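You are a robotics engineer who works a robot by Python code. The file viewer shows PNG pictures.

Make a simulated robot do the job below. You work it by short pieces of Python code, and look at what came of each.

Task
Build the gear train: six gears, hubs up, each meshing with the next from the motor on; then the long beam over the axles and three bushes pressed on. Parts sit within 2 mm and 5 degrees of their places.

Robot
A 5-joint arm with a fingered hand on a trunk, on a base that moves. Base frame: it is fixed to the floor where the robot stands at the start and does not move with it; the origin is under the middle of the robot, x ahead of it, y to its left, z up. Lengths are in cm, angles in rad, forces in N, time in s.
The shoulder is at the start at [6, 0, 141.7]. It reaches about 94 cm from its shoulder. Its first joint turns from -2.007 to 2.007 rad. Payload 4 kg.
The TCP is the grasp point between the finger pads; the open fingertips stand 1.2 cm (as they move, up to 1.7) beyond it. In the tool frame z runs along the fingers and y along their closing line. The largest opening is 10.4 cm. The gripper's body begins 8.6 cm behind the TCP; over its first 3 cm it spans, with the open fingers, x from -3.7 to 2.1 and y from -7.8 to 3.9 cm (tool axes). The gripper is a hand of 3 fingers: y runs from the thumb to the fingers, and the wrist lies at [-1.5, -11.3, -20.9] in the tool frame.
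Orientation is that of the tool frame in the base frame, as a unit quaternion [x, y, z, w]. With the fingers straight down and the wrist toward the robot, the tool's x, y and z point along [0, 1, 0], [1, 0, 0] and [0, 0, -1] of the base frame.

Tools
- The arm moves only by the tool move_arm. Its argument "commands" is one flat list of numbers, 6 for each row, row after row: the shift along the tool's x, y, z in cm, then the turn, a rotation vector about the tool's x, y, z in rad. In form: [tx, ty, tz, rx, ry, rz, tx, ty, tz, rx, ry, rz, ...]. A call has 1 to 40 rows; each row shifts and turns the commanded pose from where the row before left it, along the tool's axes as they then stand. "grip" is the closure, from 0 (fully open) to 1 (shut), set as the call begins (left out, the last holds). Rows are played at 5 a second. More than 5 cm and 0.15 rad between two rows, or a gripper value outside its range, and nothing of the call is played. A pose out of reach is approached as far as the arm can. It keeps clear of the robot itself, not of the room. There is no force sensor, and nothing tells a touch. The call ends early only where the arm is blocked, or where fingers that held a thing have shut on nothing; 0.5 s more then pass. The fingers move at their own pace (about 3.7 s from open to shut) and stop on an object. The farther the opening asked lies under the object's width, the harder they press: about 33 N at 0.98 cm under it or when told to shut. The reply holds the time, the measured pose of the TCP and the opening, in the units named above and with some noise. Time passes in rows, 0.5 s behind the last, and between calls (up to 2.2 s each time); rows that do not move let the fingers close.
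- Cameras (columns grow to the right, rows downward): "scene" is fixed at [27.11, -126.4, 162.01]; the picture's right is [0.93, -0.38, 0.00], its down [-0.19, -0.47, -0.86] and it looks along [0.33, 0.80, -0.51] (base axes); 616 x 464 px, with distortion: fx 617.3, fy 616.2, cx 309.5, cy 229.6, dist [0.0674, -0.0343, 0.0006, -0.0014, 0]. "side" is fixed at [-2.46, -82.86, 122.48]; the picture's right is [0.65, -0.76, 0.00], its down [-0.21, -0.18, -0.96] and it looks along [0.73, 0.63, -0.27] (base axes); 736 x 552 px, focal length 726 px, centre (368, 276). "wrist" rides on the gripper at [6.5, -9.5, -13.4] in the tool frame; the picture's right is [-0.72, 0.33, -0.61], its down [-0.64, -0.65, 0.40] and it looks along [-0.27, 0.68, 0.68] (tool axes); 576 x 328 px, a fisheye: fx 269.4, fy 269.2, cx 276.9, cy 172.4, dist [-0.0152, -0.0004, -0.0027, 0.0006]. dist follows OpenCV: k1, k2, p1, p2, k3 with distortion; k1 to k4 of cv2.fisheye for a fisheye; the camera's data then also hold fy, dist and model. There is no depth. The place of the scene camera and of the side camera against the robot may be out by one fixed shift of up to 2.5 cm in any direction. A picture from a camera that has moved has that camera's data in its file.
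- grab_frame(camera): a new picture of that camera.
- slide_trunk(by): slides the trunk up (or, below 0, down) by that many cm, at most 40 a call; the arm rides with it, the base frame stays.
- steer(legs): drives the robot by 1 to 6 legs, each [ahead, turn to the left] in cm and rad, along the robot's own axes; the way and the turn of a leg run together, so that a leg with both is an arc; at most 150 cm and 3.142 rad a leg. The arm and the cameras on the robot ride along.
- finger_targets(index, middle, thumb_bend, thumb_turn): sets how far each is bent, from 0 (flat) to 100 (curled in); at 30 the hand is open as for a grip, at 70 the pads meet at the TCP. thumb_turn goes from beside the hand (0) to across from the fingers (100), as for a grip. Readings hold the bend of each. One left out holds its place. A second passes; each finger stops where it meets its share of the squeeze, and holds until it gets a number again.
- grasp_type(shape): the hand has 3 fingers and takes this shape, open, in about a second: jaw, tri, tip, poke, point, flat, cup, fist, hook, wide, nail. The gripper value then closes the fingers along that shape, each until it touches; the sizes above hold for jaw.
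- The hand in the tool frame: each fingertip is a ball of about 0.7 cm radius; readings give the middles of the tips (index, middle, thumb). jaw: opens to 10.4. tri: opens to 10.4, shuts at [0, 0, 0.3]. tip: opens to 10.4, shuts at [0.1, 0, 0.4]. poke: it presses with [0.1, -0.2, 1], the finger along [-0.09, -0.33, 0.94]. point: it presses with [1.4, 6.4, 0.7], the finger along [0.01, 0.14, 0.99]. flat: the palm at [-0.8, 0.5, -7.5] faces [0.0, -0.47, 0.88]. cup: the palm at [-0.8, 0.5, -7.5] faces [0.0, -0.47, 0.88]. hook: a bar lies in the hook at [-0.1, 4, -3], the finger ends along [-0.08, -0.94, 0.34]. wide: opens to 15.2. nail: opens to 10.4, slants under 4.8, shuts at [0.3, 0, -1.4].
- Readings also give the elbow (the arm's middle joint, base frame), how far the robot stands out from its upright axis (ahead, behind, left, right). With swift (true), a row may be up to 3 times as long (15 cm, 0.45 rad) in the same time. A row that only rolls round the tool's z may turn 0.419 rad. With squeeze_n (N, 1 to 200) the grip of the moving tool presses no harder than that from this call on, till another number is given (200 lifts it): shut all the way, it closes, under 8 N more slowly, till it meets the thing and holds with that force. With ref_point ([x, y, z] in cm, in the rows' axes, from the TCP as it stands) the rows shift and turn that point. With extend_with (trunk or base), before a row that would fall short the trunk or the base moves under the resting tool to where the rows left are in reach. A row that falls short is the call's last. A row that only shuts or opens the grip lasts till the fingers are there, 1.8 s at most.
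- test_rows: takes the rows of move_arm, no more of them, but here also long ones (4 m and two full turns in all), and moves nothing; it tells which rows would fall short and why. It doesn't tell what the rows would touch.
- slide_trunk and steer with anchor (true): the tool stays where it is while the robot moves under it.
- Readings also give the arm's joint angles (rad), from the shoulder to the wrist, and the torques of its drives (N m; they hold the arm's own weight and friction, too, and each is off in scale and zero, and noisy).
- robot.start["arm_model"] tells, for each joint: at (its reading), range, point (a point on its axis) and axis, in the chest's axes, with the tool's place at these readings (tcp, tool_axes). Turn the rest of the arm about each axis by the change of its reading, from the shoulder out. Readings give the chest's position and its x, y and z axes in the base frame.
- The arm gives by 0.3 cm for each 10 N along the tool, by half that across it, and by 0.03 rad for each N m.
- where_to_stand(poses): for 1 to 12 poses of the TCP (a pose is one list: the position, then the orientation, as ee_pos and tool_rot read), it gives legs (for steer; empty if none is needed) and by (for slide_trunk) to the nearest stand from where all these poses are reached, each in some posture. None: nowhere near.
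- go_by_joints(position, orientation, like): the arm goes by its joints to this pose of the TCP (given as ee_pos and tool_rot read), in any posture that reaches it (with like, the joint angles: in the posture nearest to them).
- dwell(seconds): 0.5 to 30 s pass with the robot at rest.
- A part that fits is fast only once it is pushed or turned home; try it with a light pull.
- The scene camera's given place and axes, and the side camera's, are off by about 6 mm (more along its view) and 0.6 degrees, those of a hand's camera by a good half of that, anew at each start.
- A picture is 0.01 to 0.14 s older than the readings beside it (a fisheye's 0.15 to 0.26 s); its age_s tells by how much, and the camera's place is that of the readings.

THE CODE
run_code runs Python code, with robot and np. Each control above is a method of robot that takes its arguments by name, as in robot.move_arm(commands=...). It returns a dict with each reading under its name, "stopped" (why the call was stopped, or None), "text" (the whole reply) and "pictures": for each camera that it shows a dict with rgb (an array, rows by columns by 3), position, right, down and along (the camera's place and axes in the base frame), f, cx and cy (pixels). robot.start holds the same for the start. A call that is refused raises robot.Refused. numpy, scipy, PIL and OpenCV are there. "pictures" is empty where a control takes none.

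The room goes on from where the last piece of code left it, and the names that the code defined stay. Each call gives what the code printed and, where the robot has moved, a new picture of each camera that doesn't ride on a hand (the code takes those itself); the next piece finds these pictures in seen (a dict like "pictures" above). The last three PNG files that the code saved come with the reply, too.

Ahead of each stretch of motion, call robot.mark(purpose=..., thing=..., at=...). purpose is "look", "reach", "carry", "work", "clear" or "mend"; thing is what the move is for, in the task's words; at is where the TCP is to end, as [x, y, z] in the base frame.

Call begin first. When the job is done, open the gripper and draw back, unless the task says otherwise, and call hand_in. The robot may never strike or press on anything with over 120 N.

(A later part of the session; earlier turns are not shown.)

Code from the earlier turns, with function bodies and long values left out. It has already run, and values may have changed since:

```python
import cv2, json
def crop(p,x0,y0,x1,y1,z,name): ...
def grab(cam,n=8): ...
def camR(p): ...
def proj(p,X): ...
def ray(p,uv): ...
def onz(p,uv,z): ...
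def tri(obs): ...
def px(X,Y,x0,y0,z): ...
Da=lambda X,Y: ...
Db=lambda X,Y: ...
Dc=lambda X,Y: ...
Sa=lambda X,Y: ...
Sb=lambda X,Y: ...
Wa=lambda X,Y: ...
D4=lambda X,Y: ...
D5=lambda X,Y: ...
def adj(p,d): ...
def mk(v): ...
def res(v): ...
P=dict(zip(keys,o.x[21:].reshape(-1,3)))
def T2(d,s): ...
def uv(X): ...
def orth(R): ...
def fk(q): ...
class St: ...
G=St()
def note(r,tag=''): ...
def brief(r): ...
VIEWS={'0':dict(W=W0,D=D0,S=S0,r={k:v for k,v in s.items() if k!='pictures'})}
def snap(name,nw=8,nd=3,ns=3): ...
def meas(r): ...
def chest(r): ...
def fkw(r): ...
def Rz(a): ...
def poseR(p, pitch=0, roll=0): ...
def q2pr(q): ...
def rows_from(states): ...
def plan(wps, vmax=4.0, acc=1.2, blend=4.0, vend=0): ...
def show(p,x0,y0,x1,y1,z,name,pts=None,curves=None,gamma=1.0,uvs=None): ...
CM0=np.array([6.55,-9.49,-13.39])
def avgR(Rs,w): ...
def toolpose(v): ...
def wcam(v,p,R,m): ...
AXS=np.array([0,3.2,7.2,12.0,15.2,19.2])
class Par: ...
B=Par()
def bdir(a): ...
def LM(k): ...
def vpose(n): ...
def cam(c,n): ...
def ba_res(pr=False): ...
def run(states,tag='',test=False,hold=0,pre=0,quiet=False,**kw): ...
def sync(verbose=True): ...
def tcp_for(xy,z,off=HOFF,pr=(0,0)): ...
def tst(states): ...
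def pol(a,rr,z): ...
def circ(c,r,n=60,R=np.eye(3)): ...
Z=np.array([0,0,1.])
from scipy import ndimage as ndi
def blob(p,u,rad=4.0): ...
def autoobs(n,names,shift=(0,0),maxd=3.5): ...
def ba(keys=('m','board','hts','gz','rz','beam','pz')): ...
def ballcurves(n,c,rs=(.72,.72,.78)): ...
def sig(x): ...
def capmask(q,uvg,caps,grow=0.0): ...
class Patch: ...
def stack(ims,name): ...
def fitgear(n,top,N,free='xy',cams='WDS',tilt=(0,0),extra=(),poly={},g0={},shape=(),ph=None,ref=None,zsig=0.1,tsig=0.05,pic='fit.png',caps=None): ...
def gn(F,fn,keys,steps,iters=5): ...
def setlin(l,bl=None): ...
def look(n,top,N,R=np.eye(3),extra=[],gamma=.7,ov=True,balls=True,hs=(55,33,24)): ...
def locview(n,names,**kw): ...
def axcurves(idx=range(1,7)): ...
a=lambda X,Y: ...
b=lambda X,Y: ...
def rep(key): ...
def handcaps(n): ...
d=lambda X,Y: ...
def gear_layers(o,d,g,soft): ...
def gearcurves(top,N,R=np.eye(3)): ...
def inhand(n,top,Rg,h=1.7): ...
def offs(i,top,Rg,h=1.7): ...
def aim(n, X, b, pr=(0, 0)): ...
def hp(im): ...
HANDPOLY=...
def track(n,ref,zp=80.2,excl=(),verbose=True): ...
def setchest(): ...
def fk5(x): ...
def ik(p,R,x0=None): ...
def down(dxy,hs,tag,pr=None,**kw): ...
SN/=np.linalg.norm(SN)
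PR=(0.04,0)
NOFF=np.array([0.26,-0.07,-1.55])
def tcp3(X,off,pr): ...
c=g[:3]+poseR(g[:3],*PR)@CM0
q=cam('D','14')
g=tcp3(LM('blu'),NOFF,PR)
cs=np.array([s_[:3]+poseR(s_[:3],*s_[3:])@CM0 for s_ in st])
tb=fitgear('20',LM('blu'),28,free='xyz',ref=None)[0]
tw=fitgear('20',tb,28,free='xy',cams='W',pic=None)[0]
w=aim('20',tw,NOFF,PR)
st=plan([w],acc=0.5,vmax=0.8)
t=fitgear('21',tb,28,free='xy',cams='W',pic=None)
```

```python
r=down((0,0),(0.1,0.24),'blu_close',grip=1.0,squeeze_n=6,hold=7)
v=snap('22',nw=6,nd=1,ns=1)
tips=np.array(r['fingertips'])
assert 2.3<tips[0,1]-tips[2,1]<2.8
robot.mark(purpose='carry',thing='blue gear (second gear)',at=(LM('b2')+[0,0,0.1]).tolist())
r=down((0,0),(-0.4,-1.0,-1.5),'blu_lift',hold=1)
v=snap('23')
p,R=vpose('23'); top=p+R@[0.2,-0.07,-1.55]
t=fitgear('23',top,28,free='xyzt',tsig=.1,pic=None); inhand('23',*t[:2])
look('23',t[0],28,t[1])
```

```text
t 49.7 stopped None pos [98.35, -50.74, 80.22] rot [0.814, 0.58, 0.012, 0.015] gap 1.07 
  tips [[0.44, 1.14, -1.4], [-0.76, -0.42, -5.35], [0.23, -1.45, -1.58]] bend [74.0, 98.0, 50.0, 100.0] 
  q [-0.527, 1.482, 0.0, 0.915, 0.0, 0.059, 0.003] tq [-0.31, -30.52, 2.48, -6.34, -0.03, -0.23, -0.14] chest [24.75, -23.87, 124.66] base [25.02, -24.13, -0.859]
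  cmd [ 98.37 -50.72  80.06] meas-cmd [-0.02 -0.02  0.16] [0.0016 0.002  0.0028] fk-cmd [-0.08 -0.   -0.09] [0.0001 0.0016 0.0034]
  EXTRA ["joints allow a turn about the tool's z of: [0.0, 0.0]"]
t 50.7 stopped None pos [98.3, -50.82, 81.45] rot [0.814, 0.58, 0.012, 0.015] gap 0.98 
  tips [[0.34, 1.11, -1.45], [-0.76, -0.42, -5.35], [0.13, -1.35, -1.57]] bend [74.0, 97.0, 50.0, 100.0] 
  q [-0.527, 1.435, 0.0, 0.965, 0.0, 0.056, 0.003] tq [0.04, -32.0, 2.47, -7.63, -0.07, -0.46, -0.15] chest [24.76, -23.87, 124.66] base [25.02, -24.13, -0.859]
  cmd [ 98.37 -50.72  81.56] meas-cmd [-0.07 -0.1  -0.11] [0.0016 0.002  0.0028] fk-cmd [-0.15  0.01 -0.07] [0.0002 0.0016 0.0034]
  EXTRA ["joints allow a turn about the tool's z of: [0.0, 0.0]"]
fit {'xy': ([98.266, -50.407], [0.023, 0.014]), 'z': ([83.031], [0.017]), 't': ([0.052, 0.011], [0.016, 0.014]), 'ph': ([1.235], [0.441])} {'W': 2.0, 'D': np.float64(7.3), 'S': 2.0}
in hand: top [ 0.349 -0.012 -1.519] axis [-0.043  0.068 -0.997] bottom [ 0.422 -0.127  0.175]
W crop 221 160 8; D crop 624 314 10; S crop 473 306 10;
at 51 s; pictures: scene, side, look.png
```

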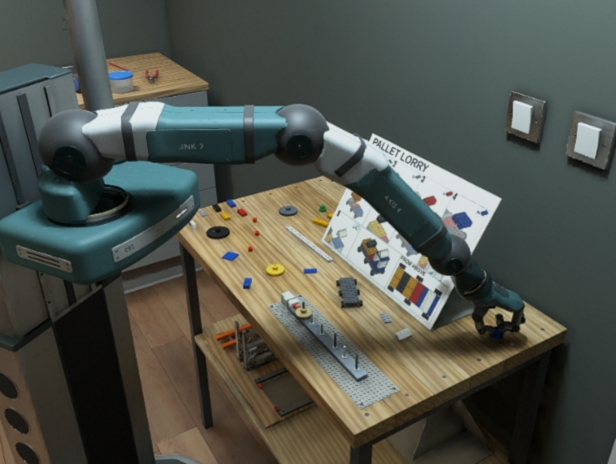

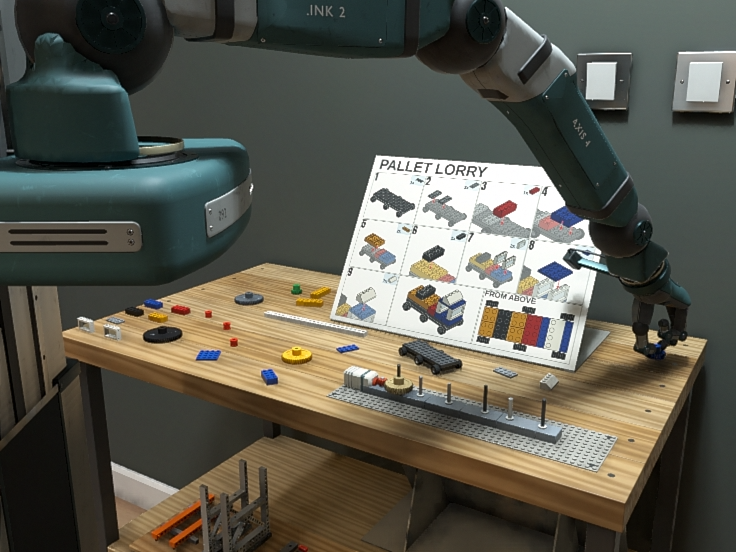

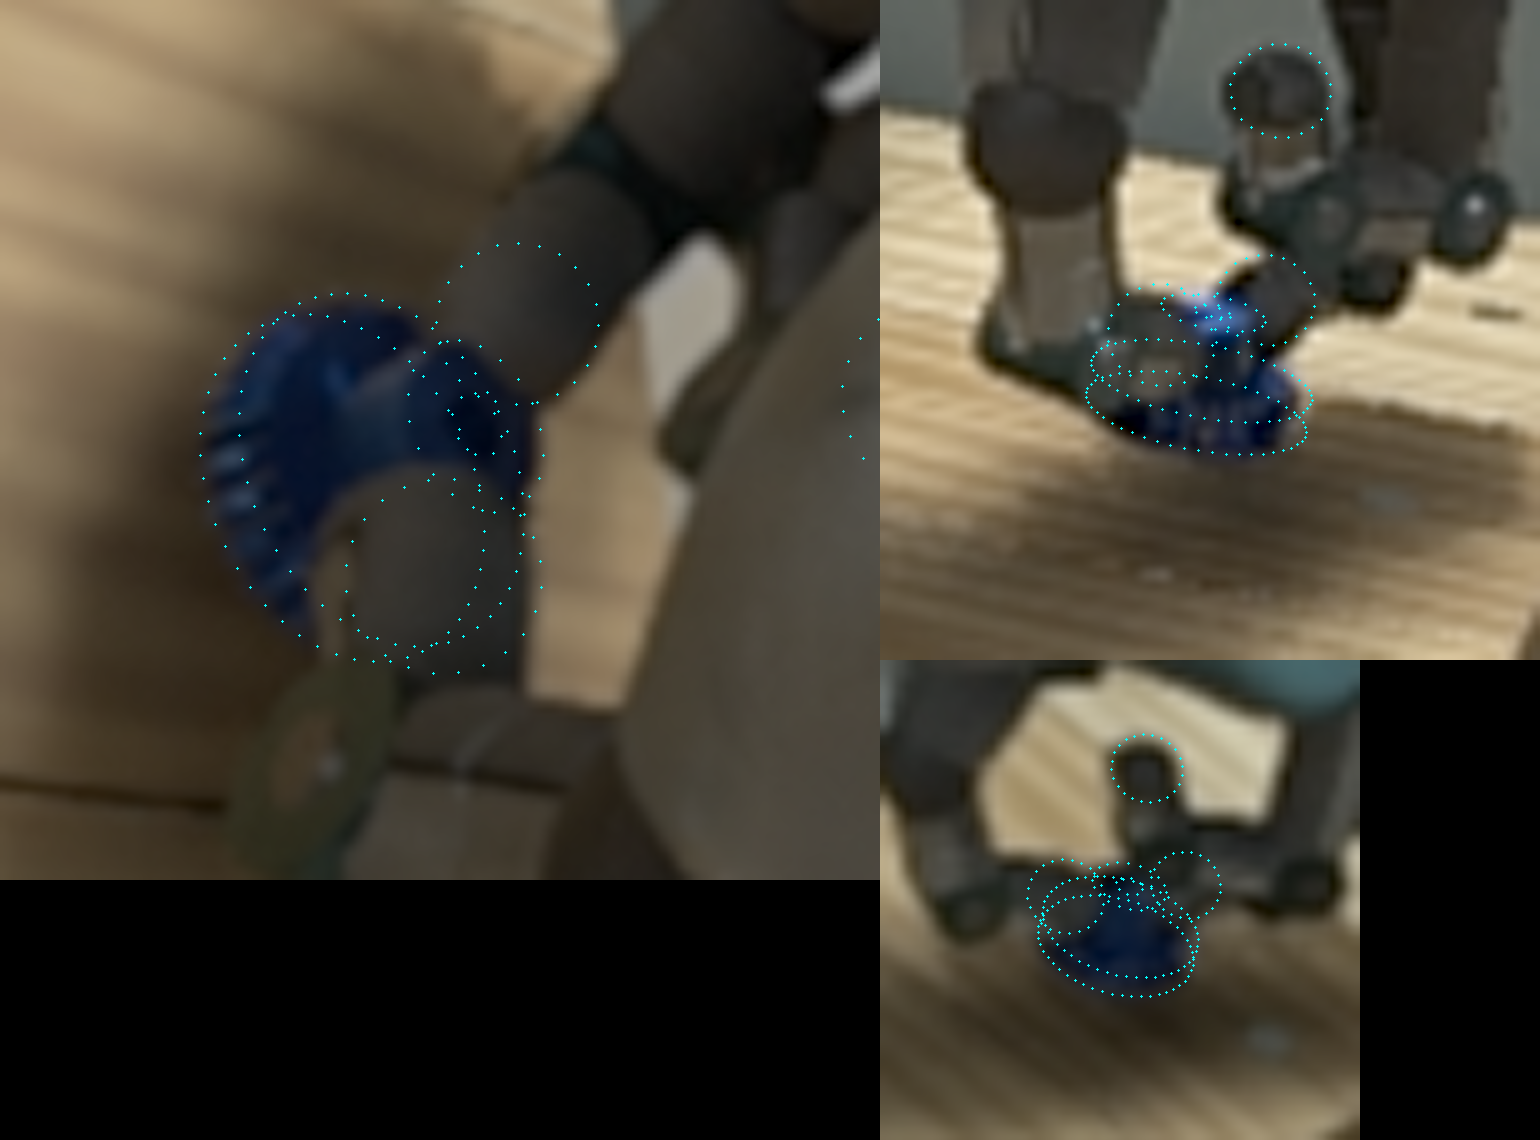

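```python
def slowend(st,hs=(0.45,0.2,0.0)):
    st=np.array(st); return np.vstack([st]+[st[-1]-[0,0,hs[0]-h,0,0] for h in hs[1:]])
w=tcp3(LM('t2')+Z*(0.55+0.45)-[0,0.04,0],np.array([0.37,-0.13,0.17]),PR)
st=slowend(plan([np.r_[G.p[:2],84.5,PR],[81,-46.5,86.5,*PR],np.r_[w[:2],86.5,PR],w],blend=3,acc=0.8,vmax=3.5))
print('min cam clearance',((np.array([s_[:3]+poseR(s_[:3],*s_[3:])@CM0 for s_ in st])-P['sgBR'])@SN).min())
r=run(st,'blu_carry',hold=3)
v=snap('24',nw=16)
def track(n,ref,zp=80.25,excl=(),verbose=True):
    wr=cam('W',ref); A=hp(wr['f32']); Bm=hp(VIEWS[n]['W']['f32']); B.add('v'+n,np.zeros(6),[.06]*3+[.001]*3)
    yy,xx=np.mgrid[0:328,0:576]; uvg=np.stack([xx,yy],-1).reshape(-1,2).astype(float); X=onz(wr,uvg,zp); dz=ray(wr,uvg)[:,2]
    b=B.v['board']; e1=bdir(b[3]); e0=np.array([-e1[1],e1[0],0]); loc=lambda X:((X-b[:3])@e0,(X-b[:3])@e1)
    a0,a1=loc(X); m=(abs(a0)<4.6)&(a1>-8.6)&(a1<27)&(dz<-0.2)
    for z in np.arange(80.3,85,0.3):
        a0,a1=loc(onz(wr,uvg,z))
        if z<81.5: m&=~((abs(a0)<1.25)&(a1>-5)&(a1<22))
        if z<83.2: m&=~((abs(a0)<1.4)&(a1>-8.6)&(a1<-1.7))
        for i,N in enumerate((36,28,52,44,20,60)):
            m&=~(np.hypot(a0,a1-AXS[i])<(0.3 if i>=G.placed or z>83.3 else N*.05+.1 if 81.4<z<82.4 else 0.75))
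    m=m.reshape(328,576); hm=np.zeros((328,576),np.uint8); cv2.fillPoly(hm,[HANDPOLY.astype(np.int32)],1)
    for e in excl: cv2.fillPoly(hm,[cv2.convexHull(np.round(e).astype(np.int32))],1)
    for it in range(2):
        u=proj(cam('W',n),X).reshape(328,576,2).astype(np.float32); Bw=cv2.remap(Bm,u[...,0],u[...,1],cv2.INTER_CUBIC)
        ok=m&(hm==0)&(cv2.remap(hm,u[...,0],u[...,1],cv2.INTER_NEAREST,borderValue=1)==0); ok=ndi.binary_erosion(ok,iterations=6)
        f8=lambda a:np.clip(128+a*500,0,255).astype(np.uint8)
        c=cv2.goodFeaturesToTrack(f8(A),200,0.03,5,mask=ok.astype(np.uint8),blockSize=5)
        c2,stt,er=cv2.calcOpticalFlowPyrLK(f8(A),f8(Bw),c,None,winSize=(11,11),maxLevel=0,criteria=(3,50,0.002))
        k=(stt.ravel()==1)&(np.linalg.norm((c2-c)[:,0],axis=1)<3.5); c,c2=c[k,0],c2[k,0]
        Xs=onz(wr,c,zp); us=proj(cam('W',n),onz(wr,c2,zp))
        fn=lambda:(proj(cam('W',n),Xs)-us).ravel()/.8
        B.solve(fn,['v'+n],loss='soft_l1',f_scale=0.7)
    if verbose: print('track',n,len(c),'med px',np.median(abs(fn()*.8)).round(2),'d',B.v['v'+n].round(3),'pose',vpose(n)[0].round(3),'-cmd',(vpose(n)[0]-VIEWS[n]['cmd'][0]).round(3))
G.placed=1
for n in ('15','16','17','18'): B.v['v'+n]=np.zeros(6); track(n,'14')
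track('24','14')
p,R=vpose('24'); top=p+R@[0.33,-0.03,-1.53]
def axcaps(idx=range(1,7)): return [(LM('b%d'%i),LM('t%d'%i)-Z*0.5,0.25) for i in idx]
t=fitgear('24',top,28,free='xyzt',tsig=.1,ref='20'); inhand('24',*t[:2]); offs(2,*t[:2])
look('24',t[0]-Z*1.5,0,extra=gearcurves(t[0],28,t[1])+axcurves(),balls=False)
t1=fitgear('20',LM('b1')+Z*1.7,36,cams='DS',free='xyzt',ref='0',caps=[(LM('t1'),LM('t1')-Z*1.4,0.2)],pic=None); print('tan seated',t1[0]-LM('b1'))
```

```text
min cam clearance 4.281517774146672
t 55.0 stopped None pos [65.84, -33.15, 84.72] rot [0.762, 0.648, 0.011, 0.016] gap 0.87 
  tips [[0.3, 1.04, -1.38], [-0.85, -0.21, -5.75], [0.23, -1.33, -1.51]] bend [74.0, 100.0, 50.0, 100.0] 
  q [-0.693, 0.981, 0.0, 2.409, 0.0, -0.932, -0.005] tq [-0.22, -20.85, 2.66, -0.19, -0.05, -0.55, -0.1] chest [24.76, -23.87, 124.66] base [25.02, -24.13, -0.859]
  cmd [ 65.82 -32.99  84.66] meas-cmd [ 0.02 -0.16  0.06] [ 0.0014 -0.004  -0.0003] fk-cmd [-0.09 -0.08 -0.  ] [ 0.0023 -0.0032 -0.0007]
  EXTRA ["joints allow a turn about the tool's z of: [0.0, 0.0]"]
track 15 64 med px 0.15 d [-0.03   0.052 -0.032  0.     0.     0.   ] pose [ 65.558 -29.615  85.268] -cmd [-0.013  0.075  0.01 ]
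track 16 65 med px 0.18 d [-0.034  0.078 -0.028 -0.     0.     0.   ] pose [ 65.35  -29.671  84.977] -cmd [-0.071 -0.004  0.004]
track 17 64 med px 0.19 d [-0.005  0.043  0.009 -0.     0.    -0.   ] pose [ 65.486 -29.585  84.567] -cmd [0.006 0.042 0.014]
track 18 48 med px 0.22 d [-0.034  0.046 -0.021 -0.     0.     0.   ] pose [ 65.467 -29.576  81.986] -cmd [ 0.026  0.061 -0.067]
track 24 55 med px 0.32 d [-0.031  0.033 -0.045 -0.    -0.    -0.   ] pose [ 65.783 -33.065  84.684] -cmd [-0.039 -0.076  0.022]
fit {'xy': ([65.676, -32.602], [0.012, 0.006]), 'z': ([86.288], [0.007]), 't': ([-0.002, 0.018], [0.006, 0.006]), 'ph': ([4.198], [0.236])} {'W': np.float64(3.0), 'D': np.float64(6.1), 'S': np.float64(4.8)}
in hand: top [ 0.435 -0.119 -1.611] axis [ 0.002  0.056 -0.998] bottom [ 0.432 -0.214  0.086]
bottom-axle tip [-0.116 -0.041  0.652] top-axle [-0.085 -0.038  2.351] axis [0.018 0.002 1.   ]
W crop 206 167 8; D crop 387 340 10; S crop 287 288 10; 
fit {'xy': ([65.252, -29.448], [0.017, 0.015]), 'z': ([83.229], [0.011]), 't': ([0.019, -0.011], [0.005, 0.005]), 'ph': ([2.665], [0.344])} {'D': np.float64(9.3), 'S': np.float64(5.3)}
tan seated [-0.0267629  -0.0478944   1.71696977]
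at 55 s; pictures: scene, side, fit.png, look.png
```

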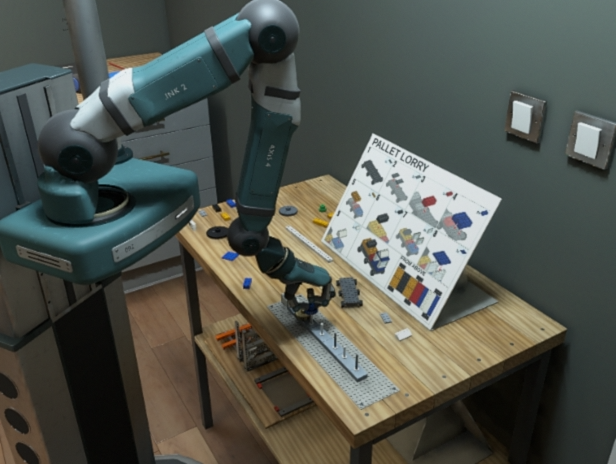

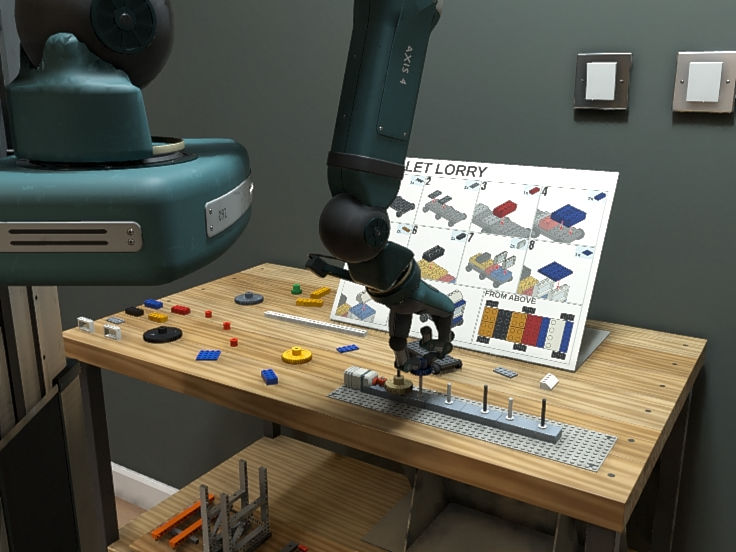

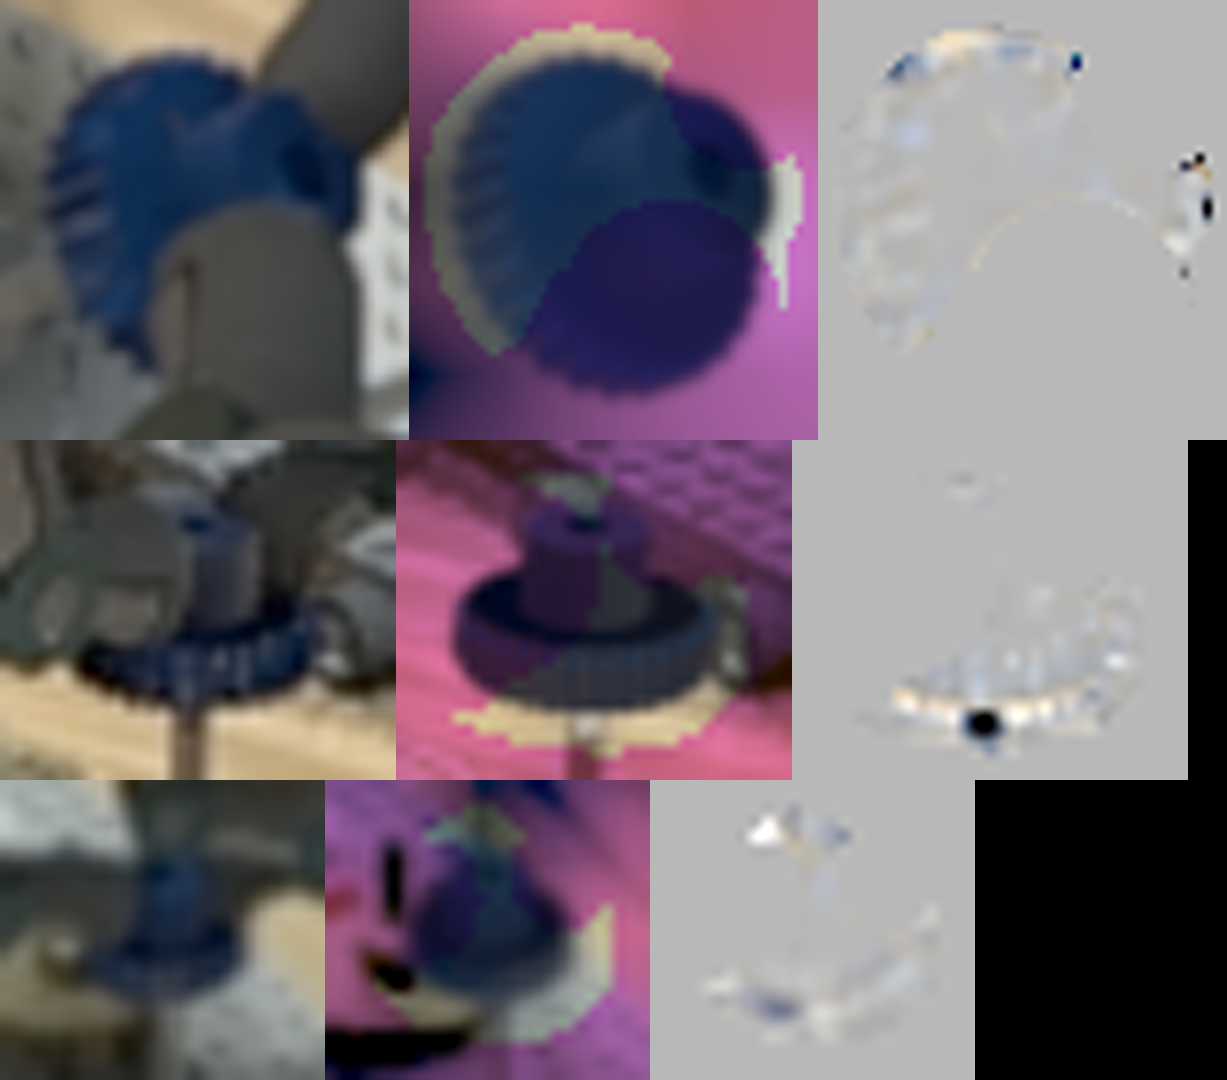

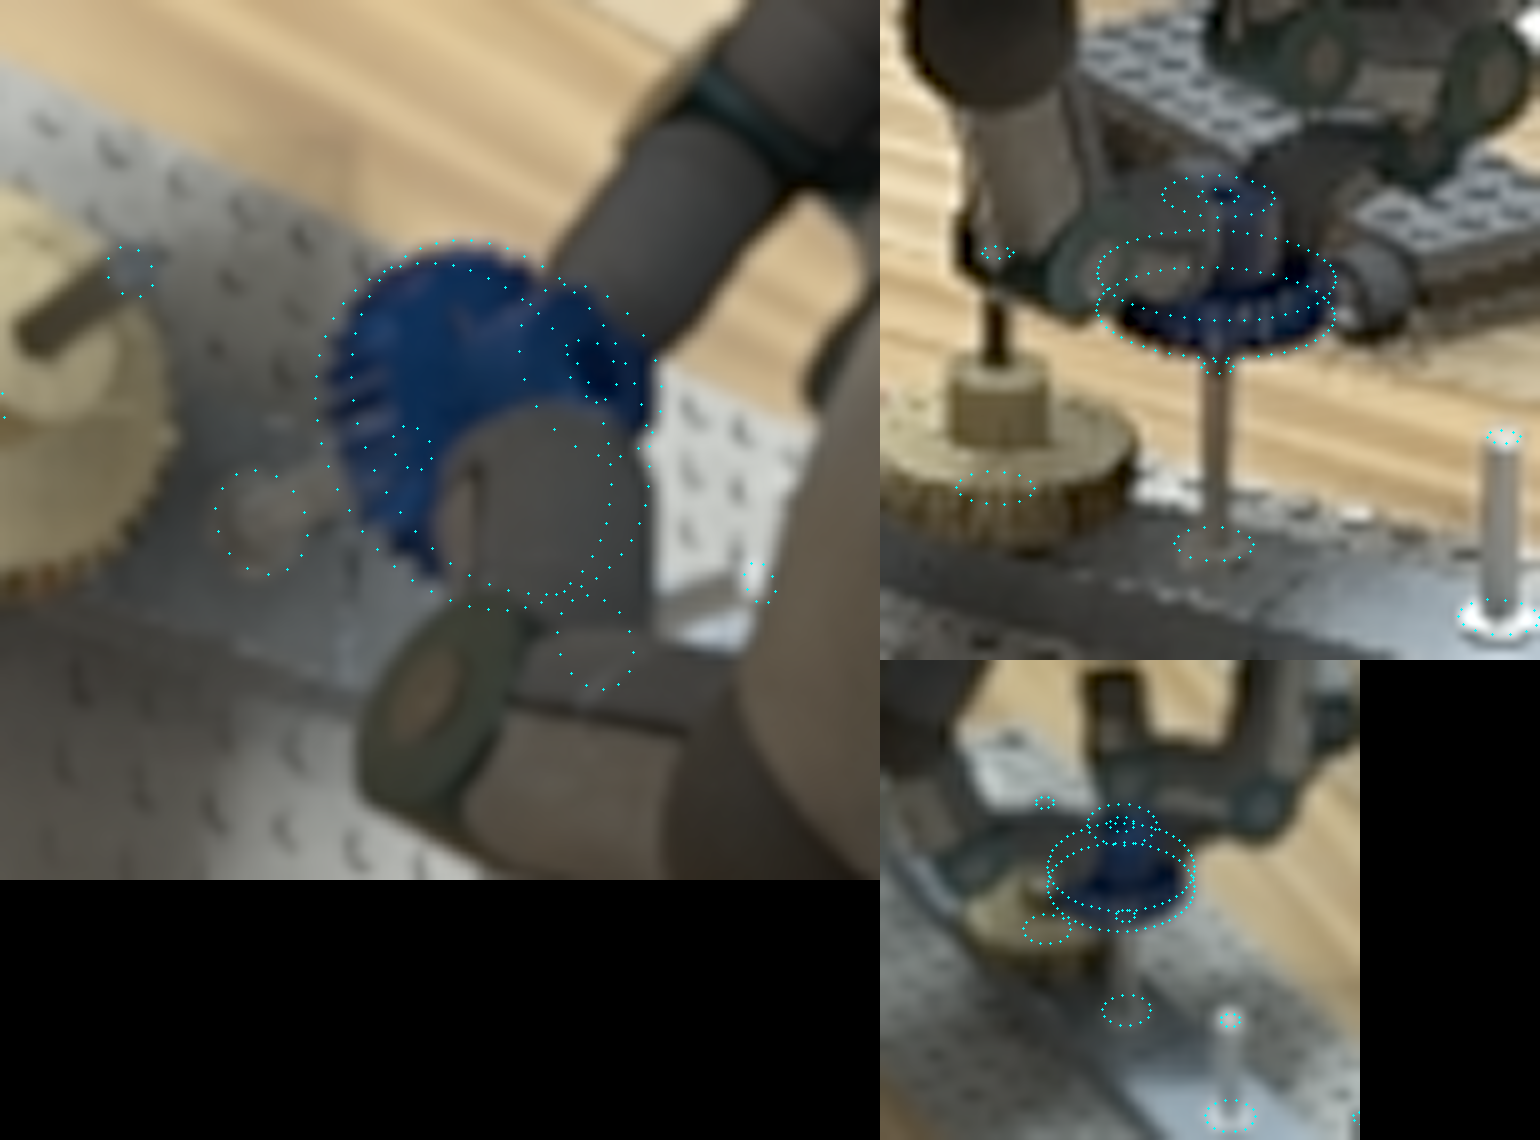

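```python
r=down((0.10,0.03),(0.3,0.55,0.75,0.95),'blu_in1',hold=2)
v=snap('25',nw=10); track('25','24')
p,R=vpose('25'); top=p+R@[0.435,-0.12,-1.6]
t=fitgear('25',top,28,free='xyzt',tsig=.1,ref='20',pic=None); inhand('25',*t[:2]); offs(2,*t[:2])
look('25',t[0]-Z*1.5,0,extra=gearcurves(t[0],28,t[1])+axcurves(),balls=False)
```

```text
t 56.3 stopped None pos [66.02, -33.03, 83.81] rot [0.762, 0.648, 0.012, 0.016] gap 0.87 
  tips [[0.3, 1.04, -1.38], [-0.85, -0.21, -5.75], [0.23, -1.33, -1.51]] bend [74.0, 100.0, 50.0, 100.0] 
  q [-0.695, 1.014, 0.0, 2.384, 0.0, -0.941, -0.003] tq [-0.18, -21.14, 2.47, -0.62, -0.06, -0.58, -0.09] chest [24.76, -23.87, 124.66] base [25.02, -24.13, -0.859]
  cmd [ 65.92 -32.96  83.71] meas-cmd [ 0.1  -0.07  0.1 ] [ 0.0001 -0.0025  0.001 ] fk-cmd [ 0.06 -0.07 -0.  ] [ 0.0012 -0.002   0.0002]
  EXTRA ["joints allow a turn about the tool's z of: [0.0, 0.0]"]
track 25 83 med px 0.24 d [-0.062  0.007 -0.071  0.     0.     0.   ] pose [ 65.954 -33.016  83.725] -cmd [ 0.032 -0.057  0.014]
fit {'xy': ([65.841, -32.555], [0.011, 0.006]), 'z': ([85.365], [0.006]), 't': ([0.019, 0.035], [0.007, 0.006]), 'ph': ([1.193], [0.221])} {'W': np.float64(2.9), 'D': np.float64(7.0), 'S': np.float64(5.2)}
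in hand: top [ 0.434 -0.121 -1.646] axis [-0.015  0.076 -0.997] bottom [ 0.459 -0.25   0.049]
bottom-axle tip [ 0.022  0.04  -0.27 ] top-axle [0.081 0.008 1.429] axis [ 0.035 -0.019  0.999]
W crop 206 167 8; D crop 388 346 10; S crop 287 291 10;
at 56 s; pictures: scene, side, look.png
```

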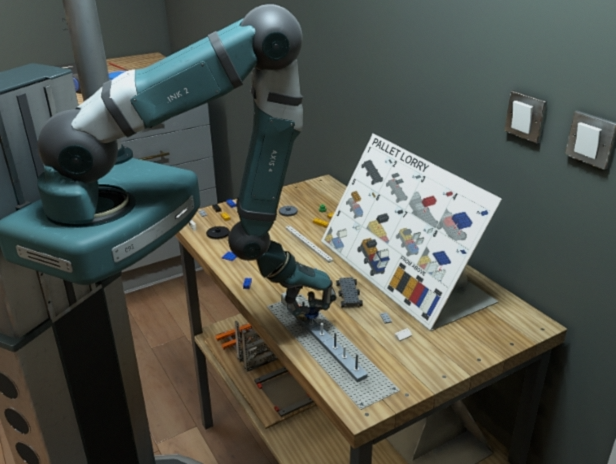

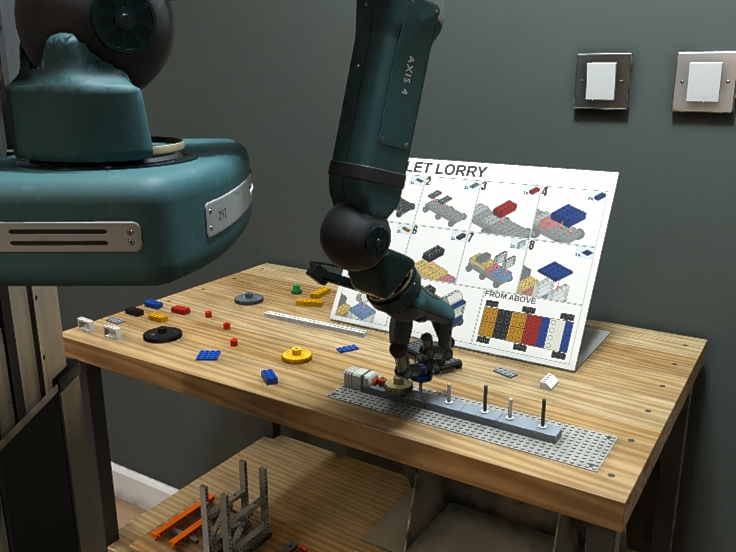

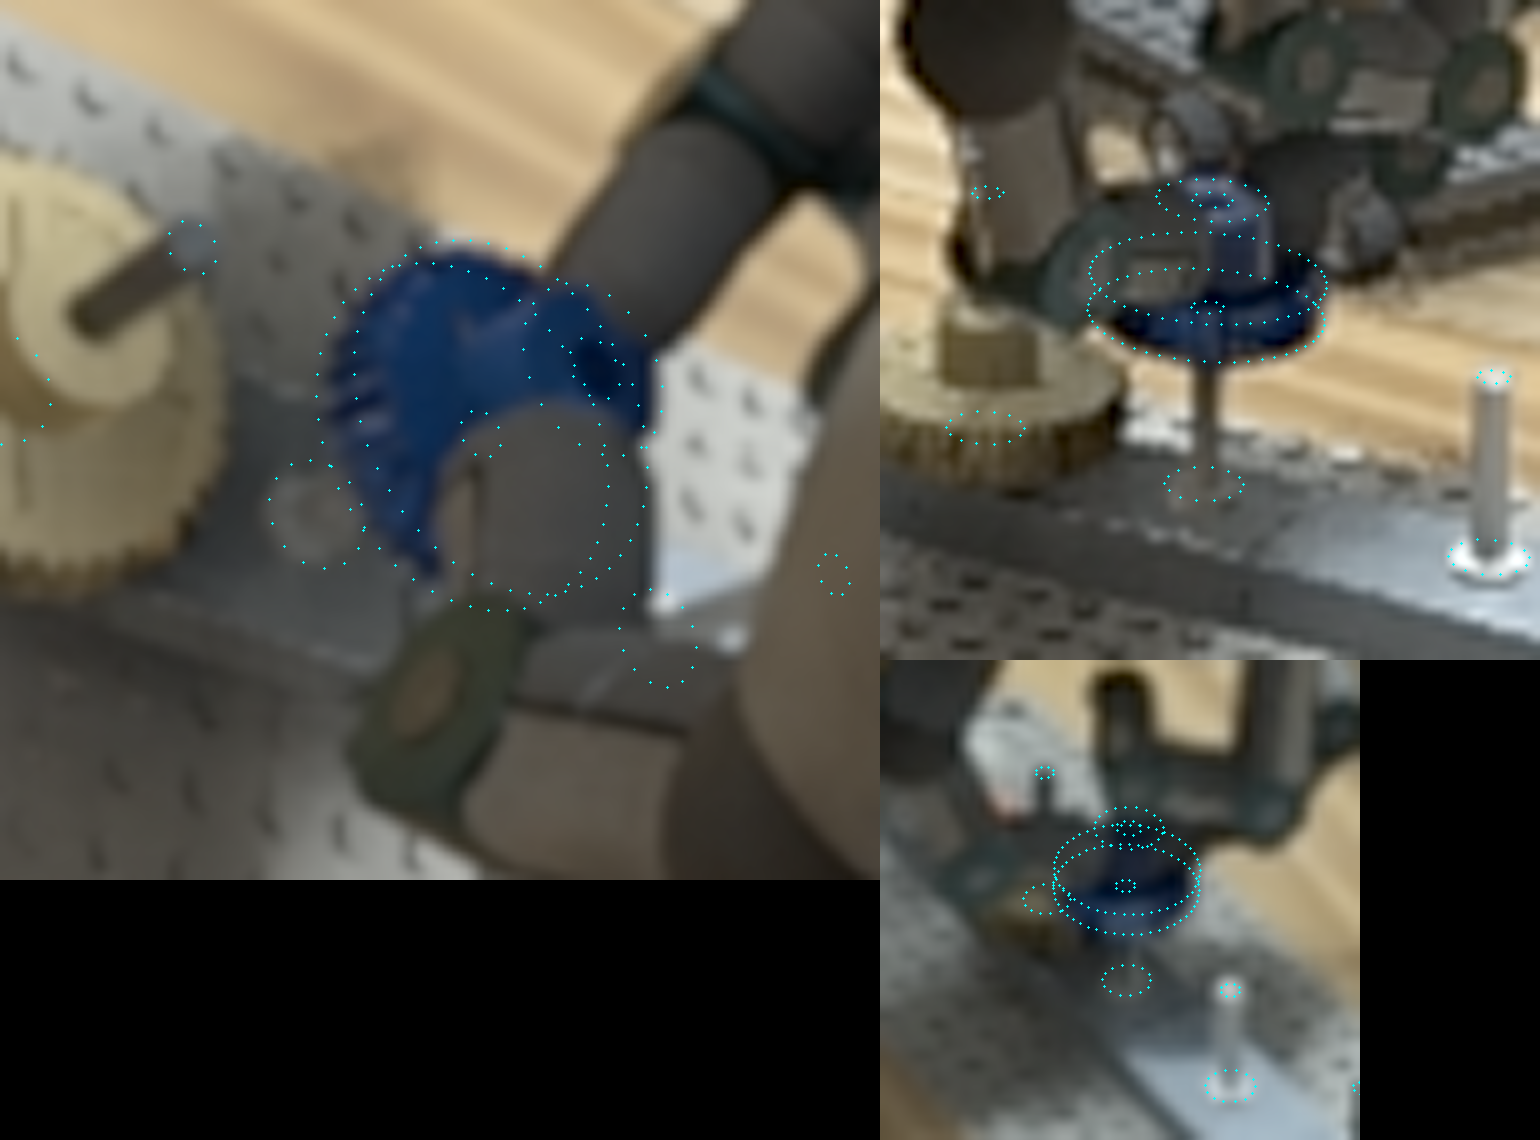

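```python
def free(r): return r['joint torques'][5]<-0.3 and (meas(r)[0][2]+fkw(r)[0][2])/2-G.p[2]<0.14
h=G.p[2]-82.05
r=down((-0.03,-0.01),(0.4,0.9,h-0.45,h-0.22,h),'blu_in2')
if free(r):
    r=down((0,0),(0.2,0.39),'blu_seat',hold=1)
v=snap('26',nw=8); track('26','24')
p,R=vpose('26'); top=p+R@[0.435,-0.12,-1.6]; print(top-LM('b2'))
look('26',LM('b2')+Z*1.2,0,extra=gearcurves(LM('b2')+Z*1.7,28)+axcurves([2]),balls=False)
```

```text
t 57.6 stopped None pos [66.04, -33.18, 81.98] rot [0.762, 0.648, 0.011, 0.014] gap 0.84 
  tips [[0.37, 1.04, -1.44], [-0.77, -0.33, -5.59], [0.15, -1.36, -1.49]] bend [74.0, 99.0, 50.0, 100.0] 
  q [-0.695, 1.07, 0.0, 2.351, 0.0, -0.963, -0.003] tq [-0.27, -20.89, 2.49, 0.15, -0.04, -0.59, -0.12] chest [24.78, -23.87, 124.66] base [25.02, -24.13, -0.859]
  cmd [ 65.89 -32.97  82.05] meas-cmd [ 0.15 -0.21 -0.07] [ 0.0044 -0.0014  0.0006] fk-cmd [ 0.05 -0.05  0.02] [ 0.0025 -0.002  -0.0002]
  EXTRA ["joints allow a turn about the tool's z of: [0.0, 0.0]"]
t 58.3 stopped None pos [65.95, -33.09, 81.79] rot [0.762, 0.648, 0.011, 0.014] gap 0.82 
  tips [[0.28, 1.01, -1.34], [-0.78, -0.35, -5.49], [0.26, -1.46, -1.44]] bend [74.0, 98.0, 50.0, 100.0] 
  q [-0.695, 1.082, 0.0, 2.344, 0.0, -0.969, -0.003] tq [-0.16, -20.35, 2.5, 0.29, -0.03, -0.51, -0.12] chest [24.77, -23.87, 124.66] base [25.02, -24.14, -0.859]
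  cmd [ 65.89 -32.97  81.66] meas-cmd [ 0.06 -0.12  0.13] [ 0.0044 -0.0014  0.0006] fk-cmd [ 0.05 -0.05  0.08] [ 0.0013 -0.002  -0.0002]
  EXTRA ["joints allow a turn about the tool's z of: [0.0, 0.0]"]
track 26 76 med px 0.3 d [-0.067  0.043  0.124 -0.    -0.     0.   ] pose [ 65.881 -32.998  81.879] -cmd [-0.011 -0.029  0.219]
[0.01240325 0.02673089 1.96053923]
W crop 213 164 8; D crop 387 355 10; S crop 287 295 10;
at 58 s; pictures: scene, side, look.png
```

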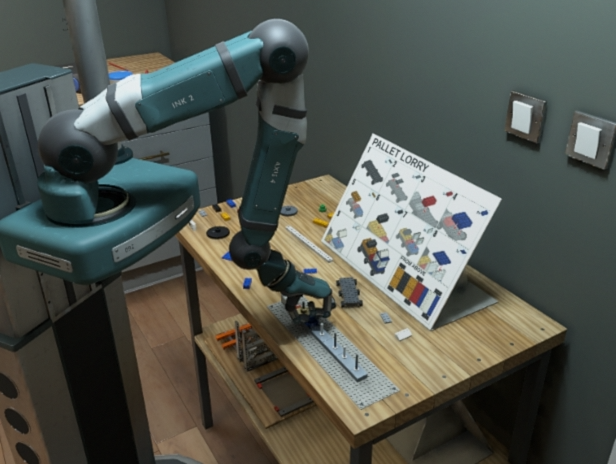

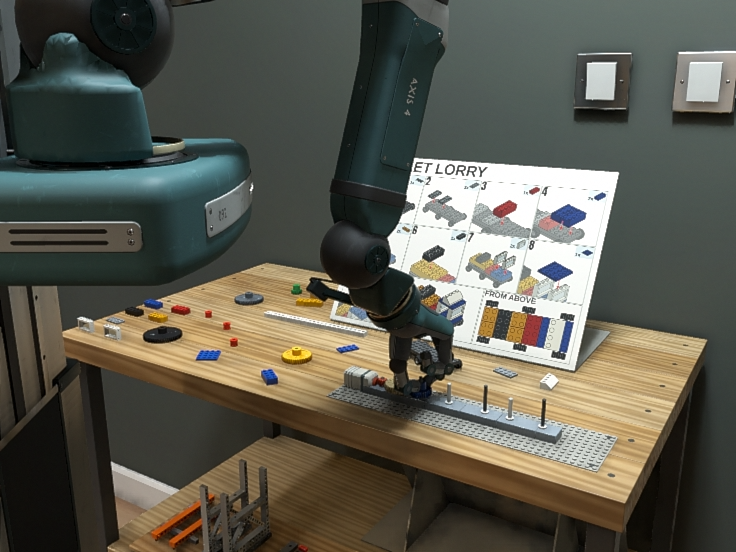

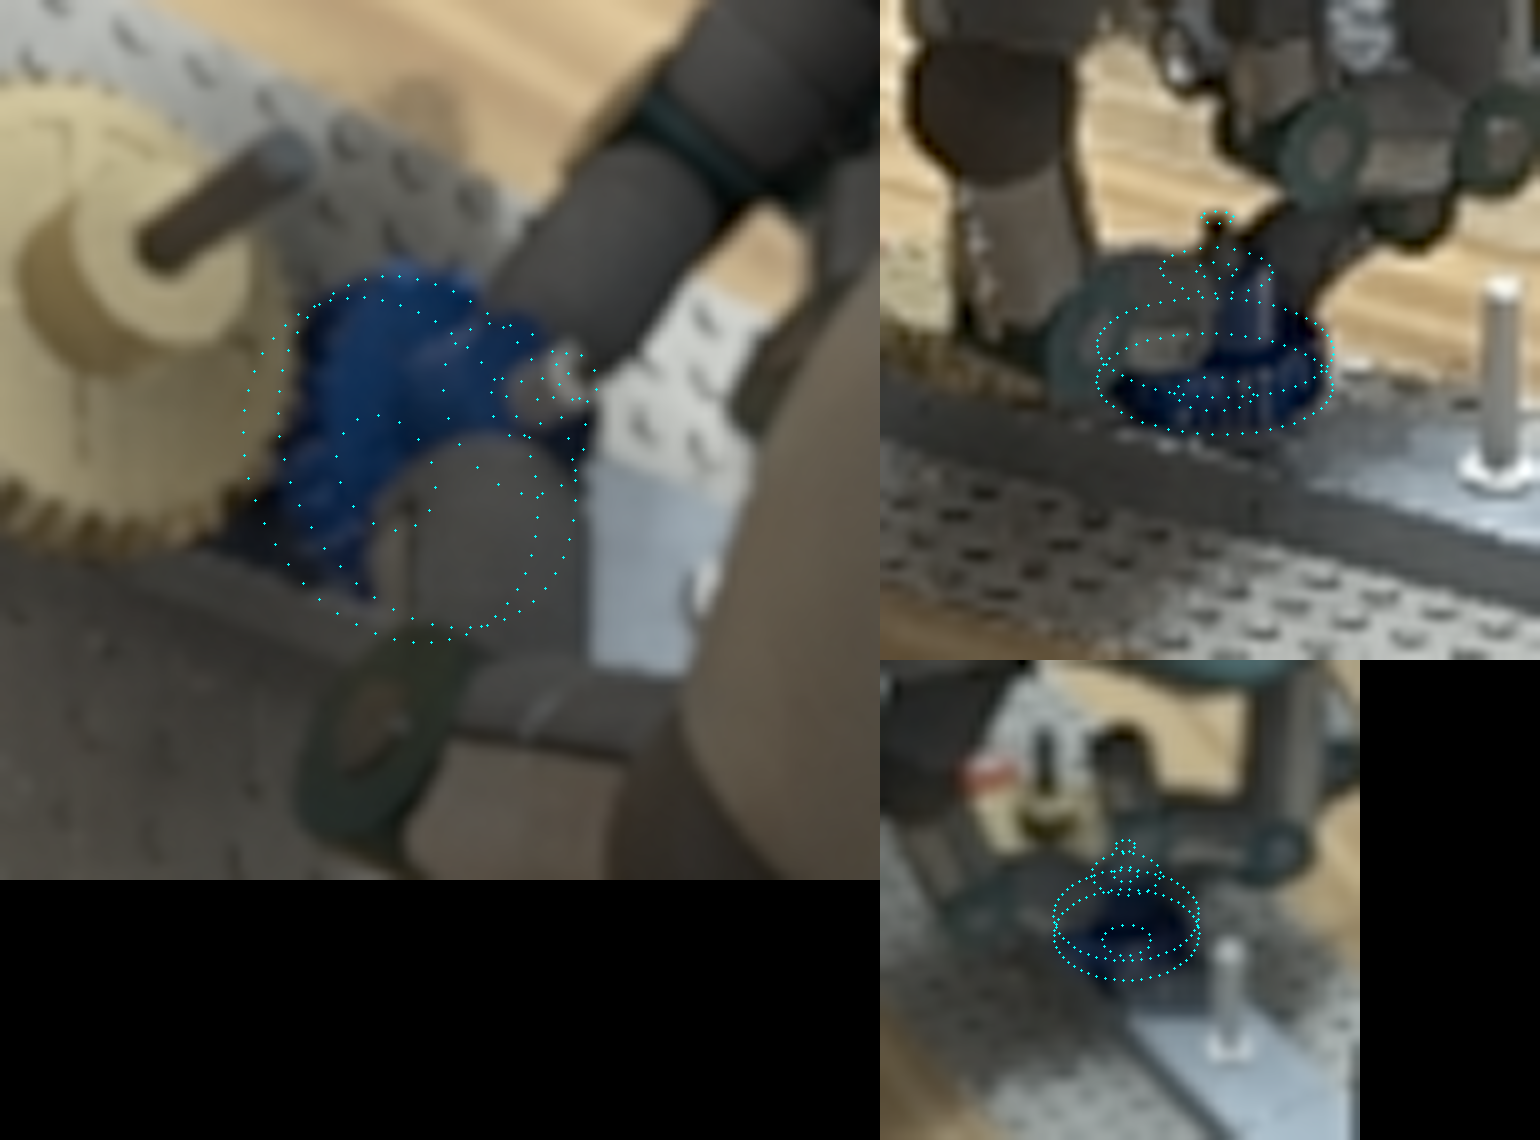

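```python
robot.mark(purpose='clear',thing='blue gear (second gear)',at=(G.p+[0,0,4]).tolist())
r=run([np.r_[G.p,G.pr]],'blu_open',grip=0.70,squeeze_n=200,quiet=True)
G.placed=2
NOFF=np.array([0.18,-0.09,-1.55])
g=tcp3(LM('gry'),NOFF,PR)
robot.mark(purpose='reach',thing='grey gear (third gear)',at=g[:3].tolist())
st=plan([np.r_[G.p[:2],87.0,PR],[71,-20,87,*PR],np.r_[g[:2],85,PR],g+[0,0,1.8,0,0]],blend=2.5,acc=1.0,vmax=4)
r=run(st,'gry_hover',hold=4)
v=snap('27',nw=10)
tb=fitgear('27',LM('gry'),52,free='xy',cams='W')[0]; inhand('27',tb,np.eye(3)); print(tb-LM('gry'))
def seated(n,i,N,cams='DS',**kw):
    t=fitgear(n,LM('b%d'%i)+Z*1.7,N,cams=cams,free='xyzt',caps=[(LM('t%d'%i),LM('b%d'%i)+Z*1.9,0.2)],pic=None,**kw); print('seated',i,(t[0]-LM('b%d'%i)-Z*1.7).round(3))
seated('27',2,28)
show(cam('D','27'),335,350,565,450,6,'a.png')
show(cam('W','27'),0,0,576,328,2,'w.png')
```

```text
cmd [ 65.89 -32.97  81.66] meas-cmd [ 0.05 -0.11  0.13] [ 0.0014 -0.004   0.0006] fk-cmd [-0.04 -0.04  0.01] [ 0.0033 -0.002  -0.0002]
  EXTRA ["joints allow a turn about the tool's z of: [0.0, 0.0]"]
t 64.4 stopped None pos [79.74, 17.14, 81.53] rot [0.42, 0.907, 0.02, 0.008] gap 3.09 
  tips [[0.1, 2.28, -1.38], [-0.77, -0.44, -4.67], [0.18, -2.42, -1.48]] bend [70.0, 93.0, 50.0, 100.0] 
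  q [-1.566, 1.312, 0.0, 1.253, 0.0, -0.108, 0.003] tq [-0.3, -31.75, 2.58, -6.38, -0.05, -0.56, -0.14] chest [24.77, -23.86, 124.66] base [25.02, -24.13, -0.859]
  cmd [79.82 17.22 81.98] meas-cmd [-0.08 -0.08 -0.45] [-0.003   0.0021  0.0044] fk-cmd [-0.18  0.01 -0.41] [0.0015 0.0018 0.0021]
  EXTRA ["joints allow a turn about the tool's z of: [0.0, 0.0]"]
fit {'xy': ([79.573, 17.313], [0.004, 0.004]), 'ph': ([0.24], [0.106])} {'W': 2.0}
in hand: top [ 0.199 -0.032 -0.097] axis [ 0.002  0.04  -0.999] bottom [ 0.194 -0.1    1.602]
[-0.01567307  0.05939276  0.        ]
fit {'xy': ([65.776, -32.559], [0.034, 0.029]), 'z': ([83.195], [0.021]), 't': ([0.027, 0.002], [0.01, 0.009]), 'ph': ([3.421], [0.546])} {'D': np.float64(13.7), 'S': np.float64(8.3)}
seated 2 [ 0.016  0.004 -0.016]
at 64 s; pictures: scene, side, fit.png, a.png, w.png
```

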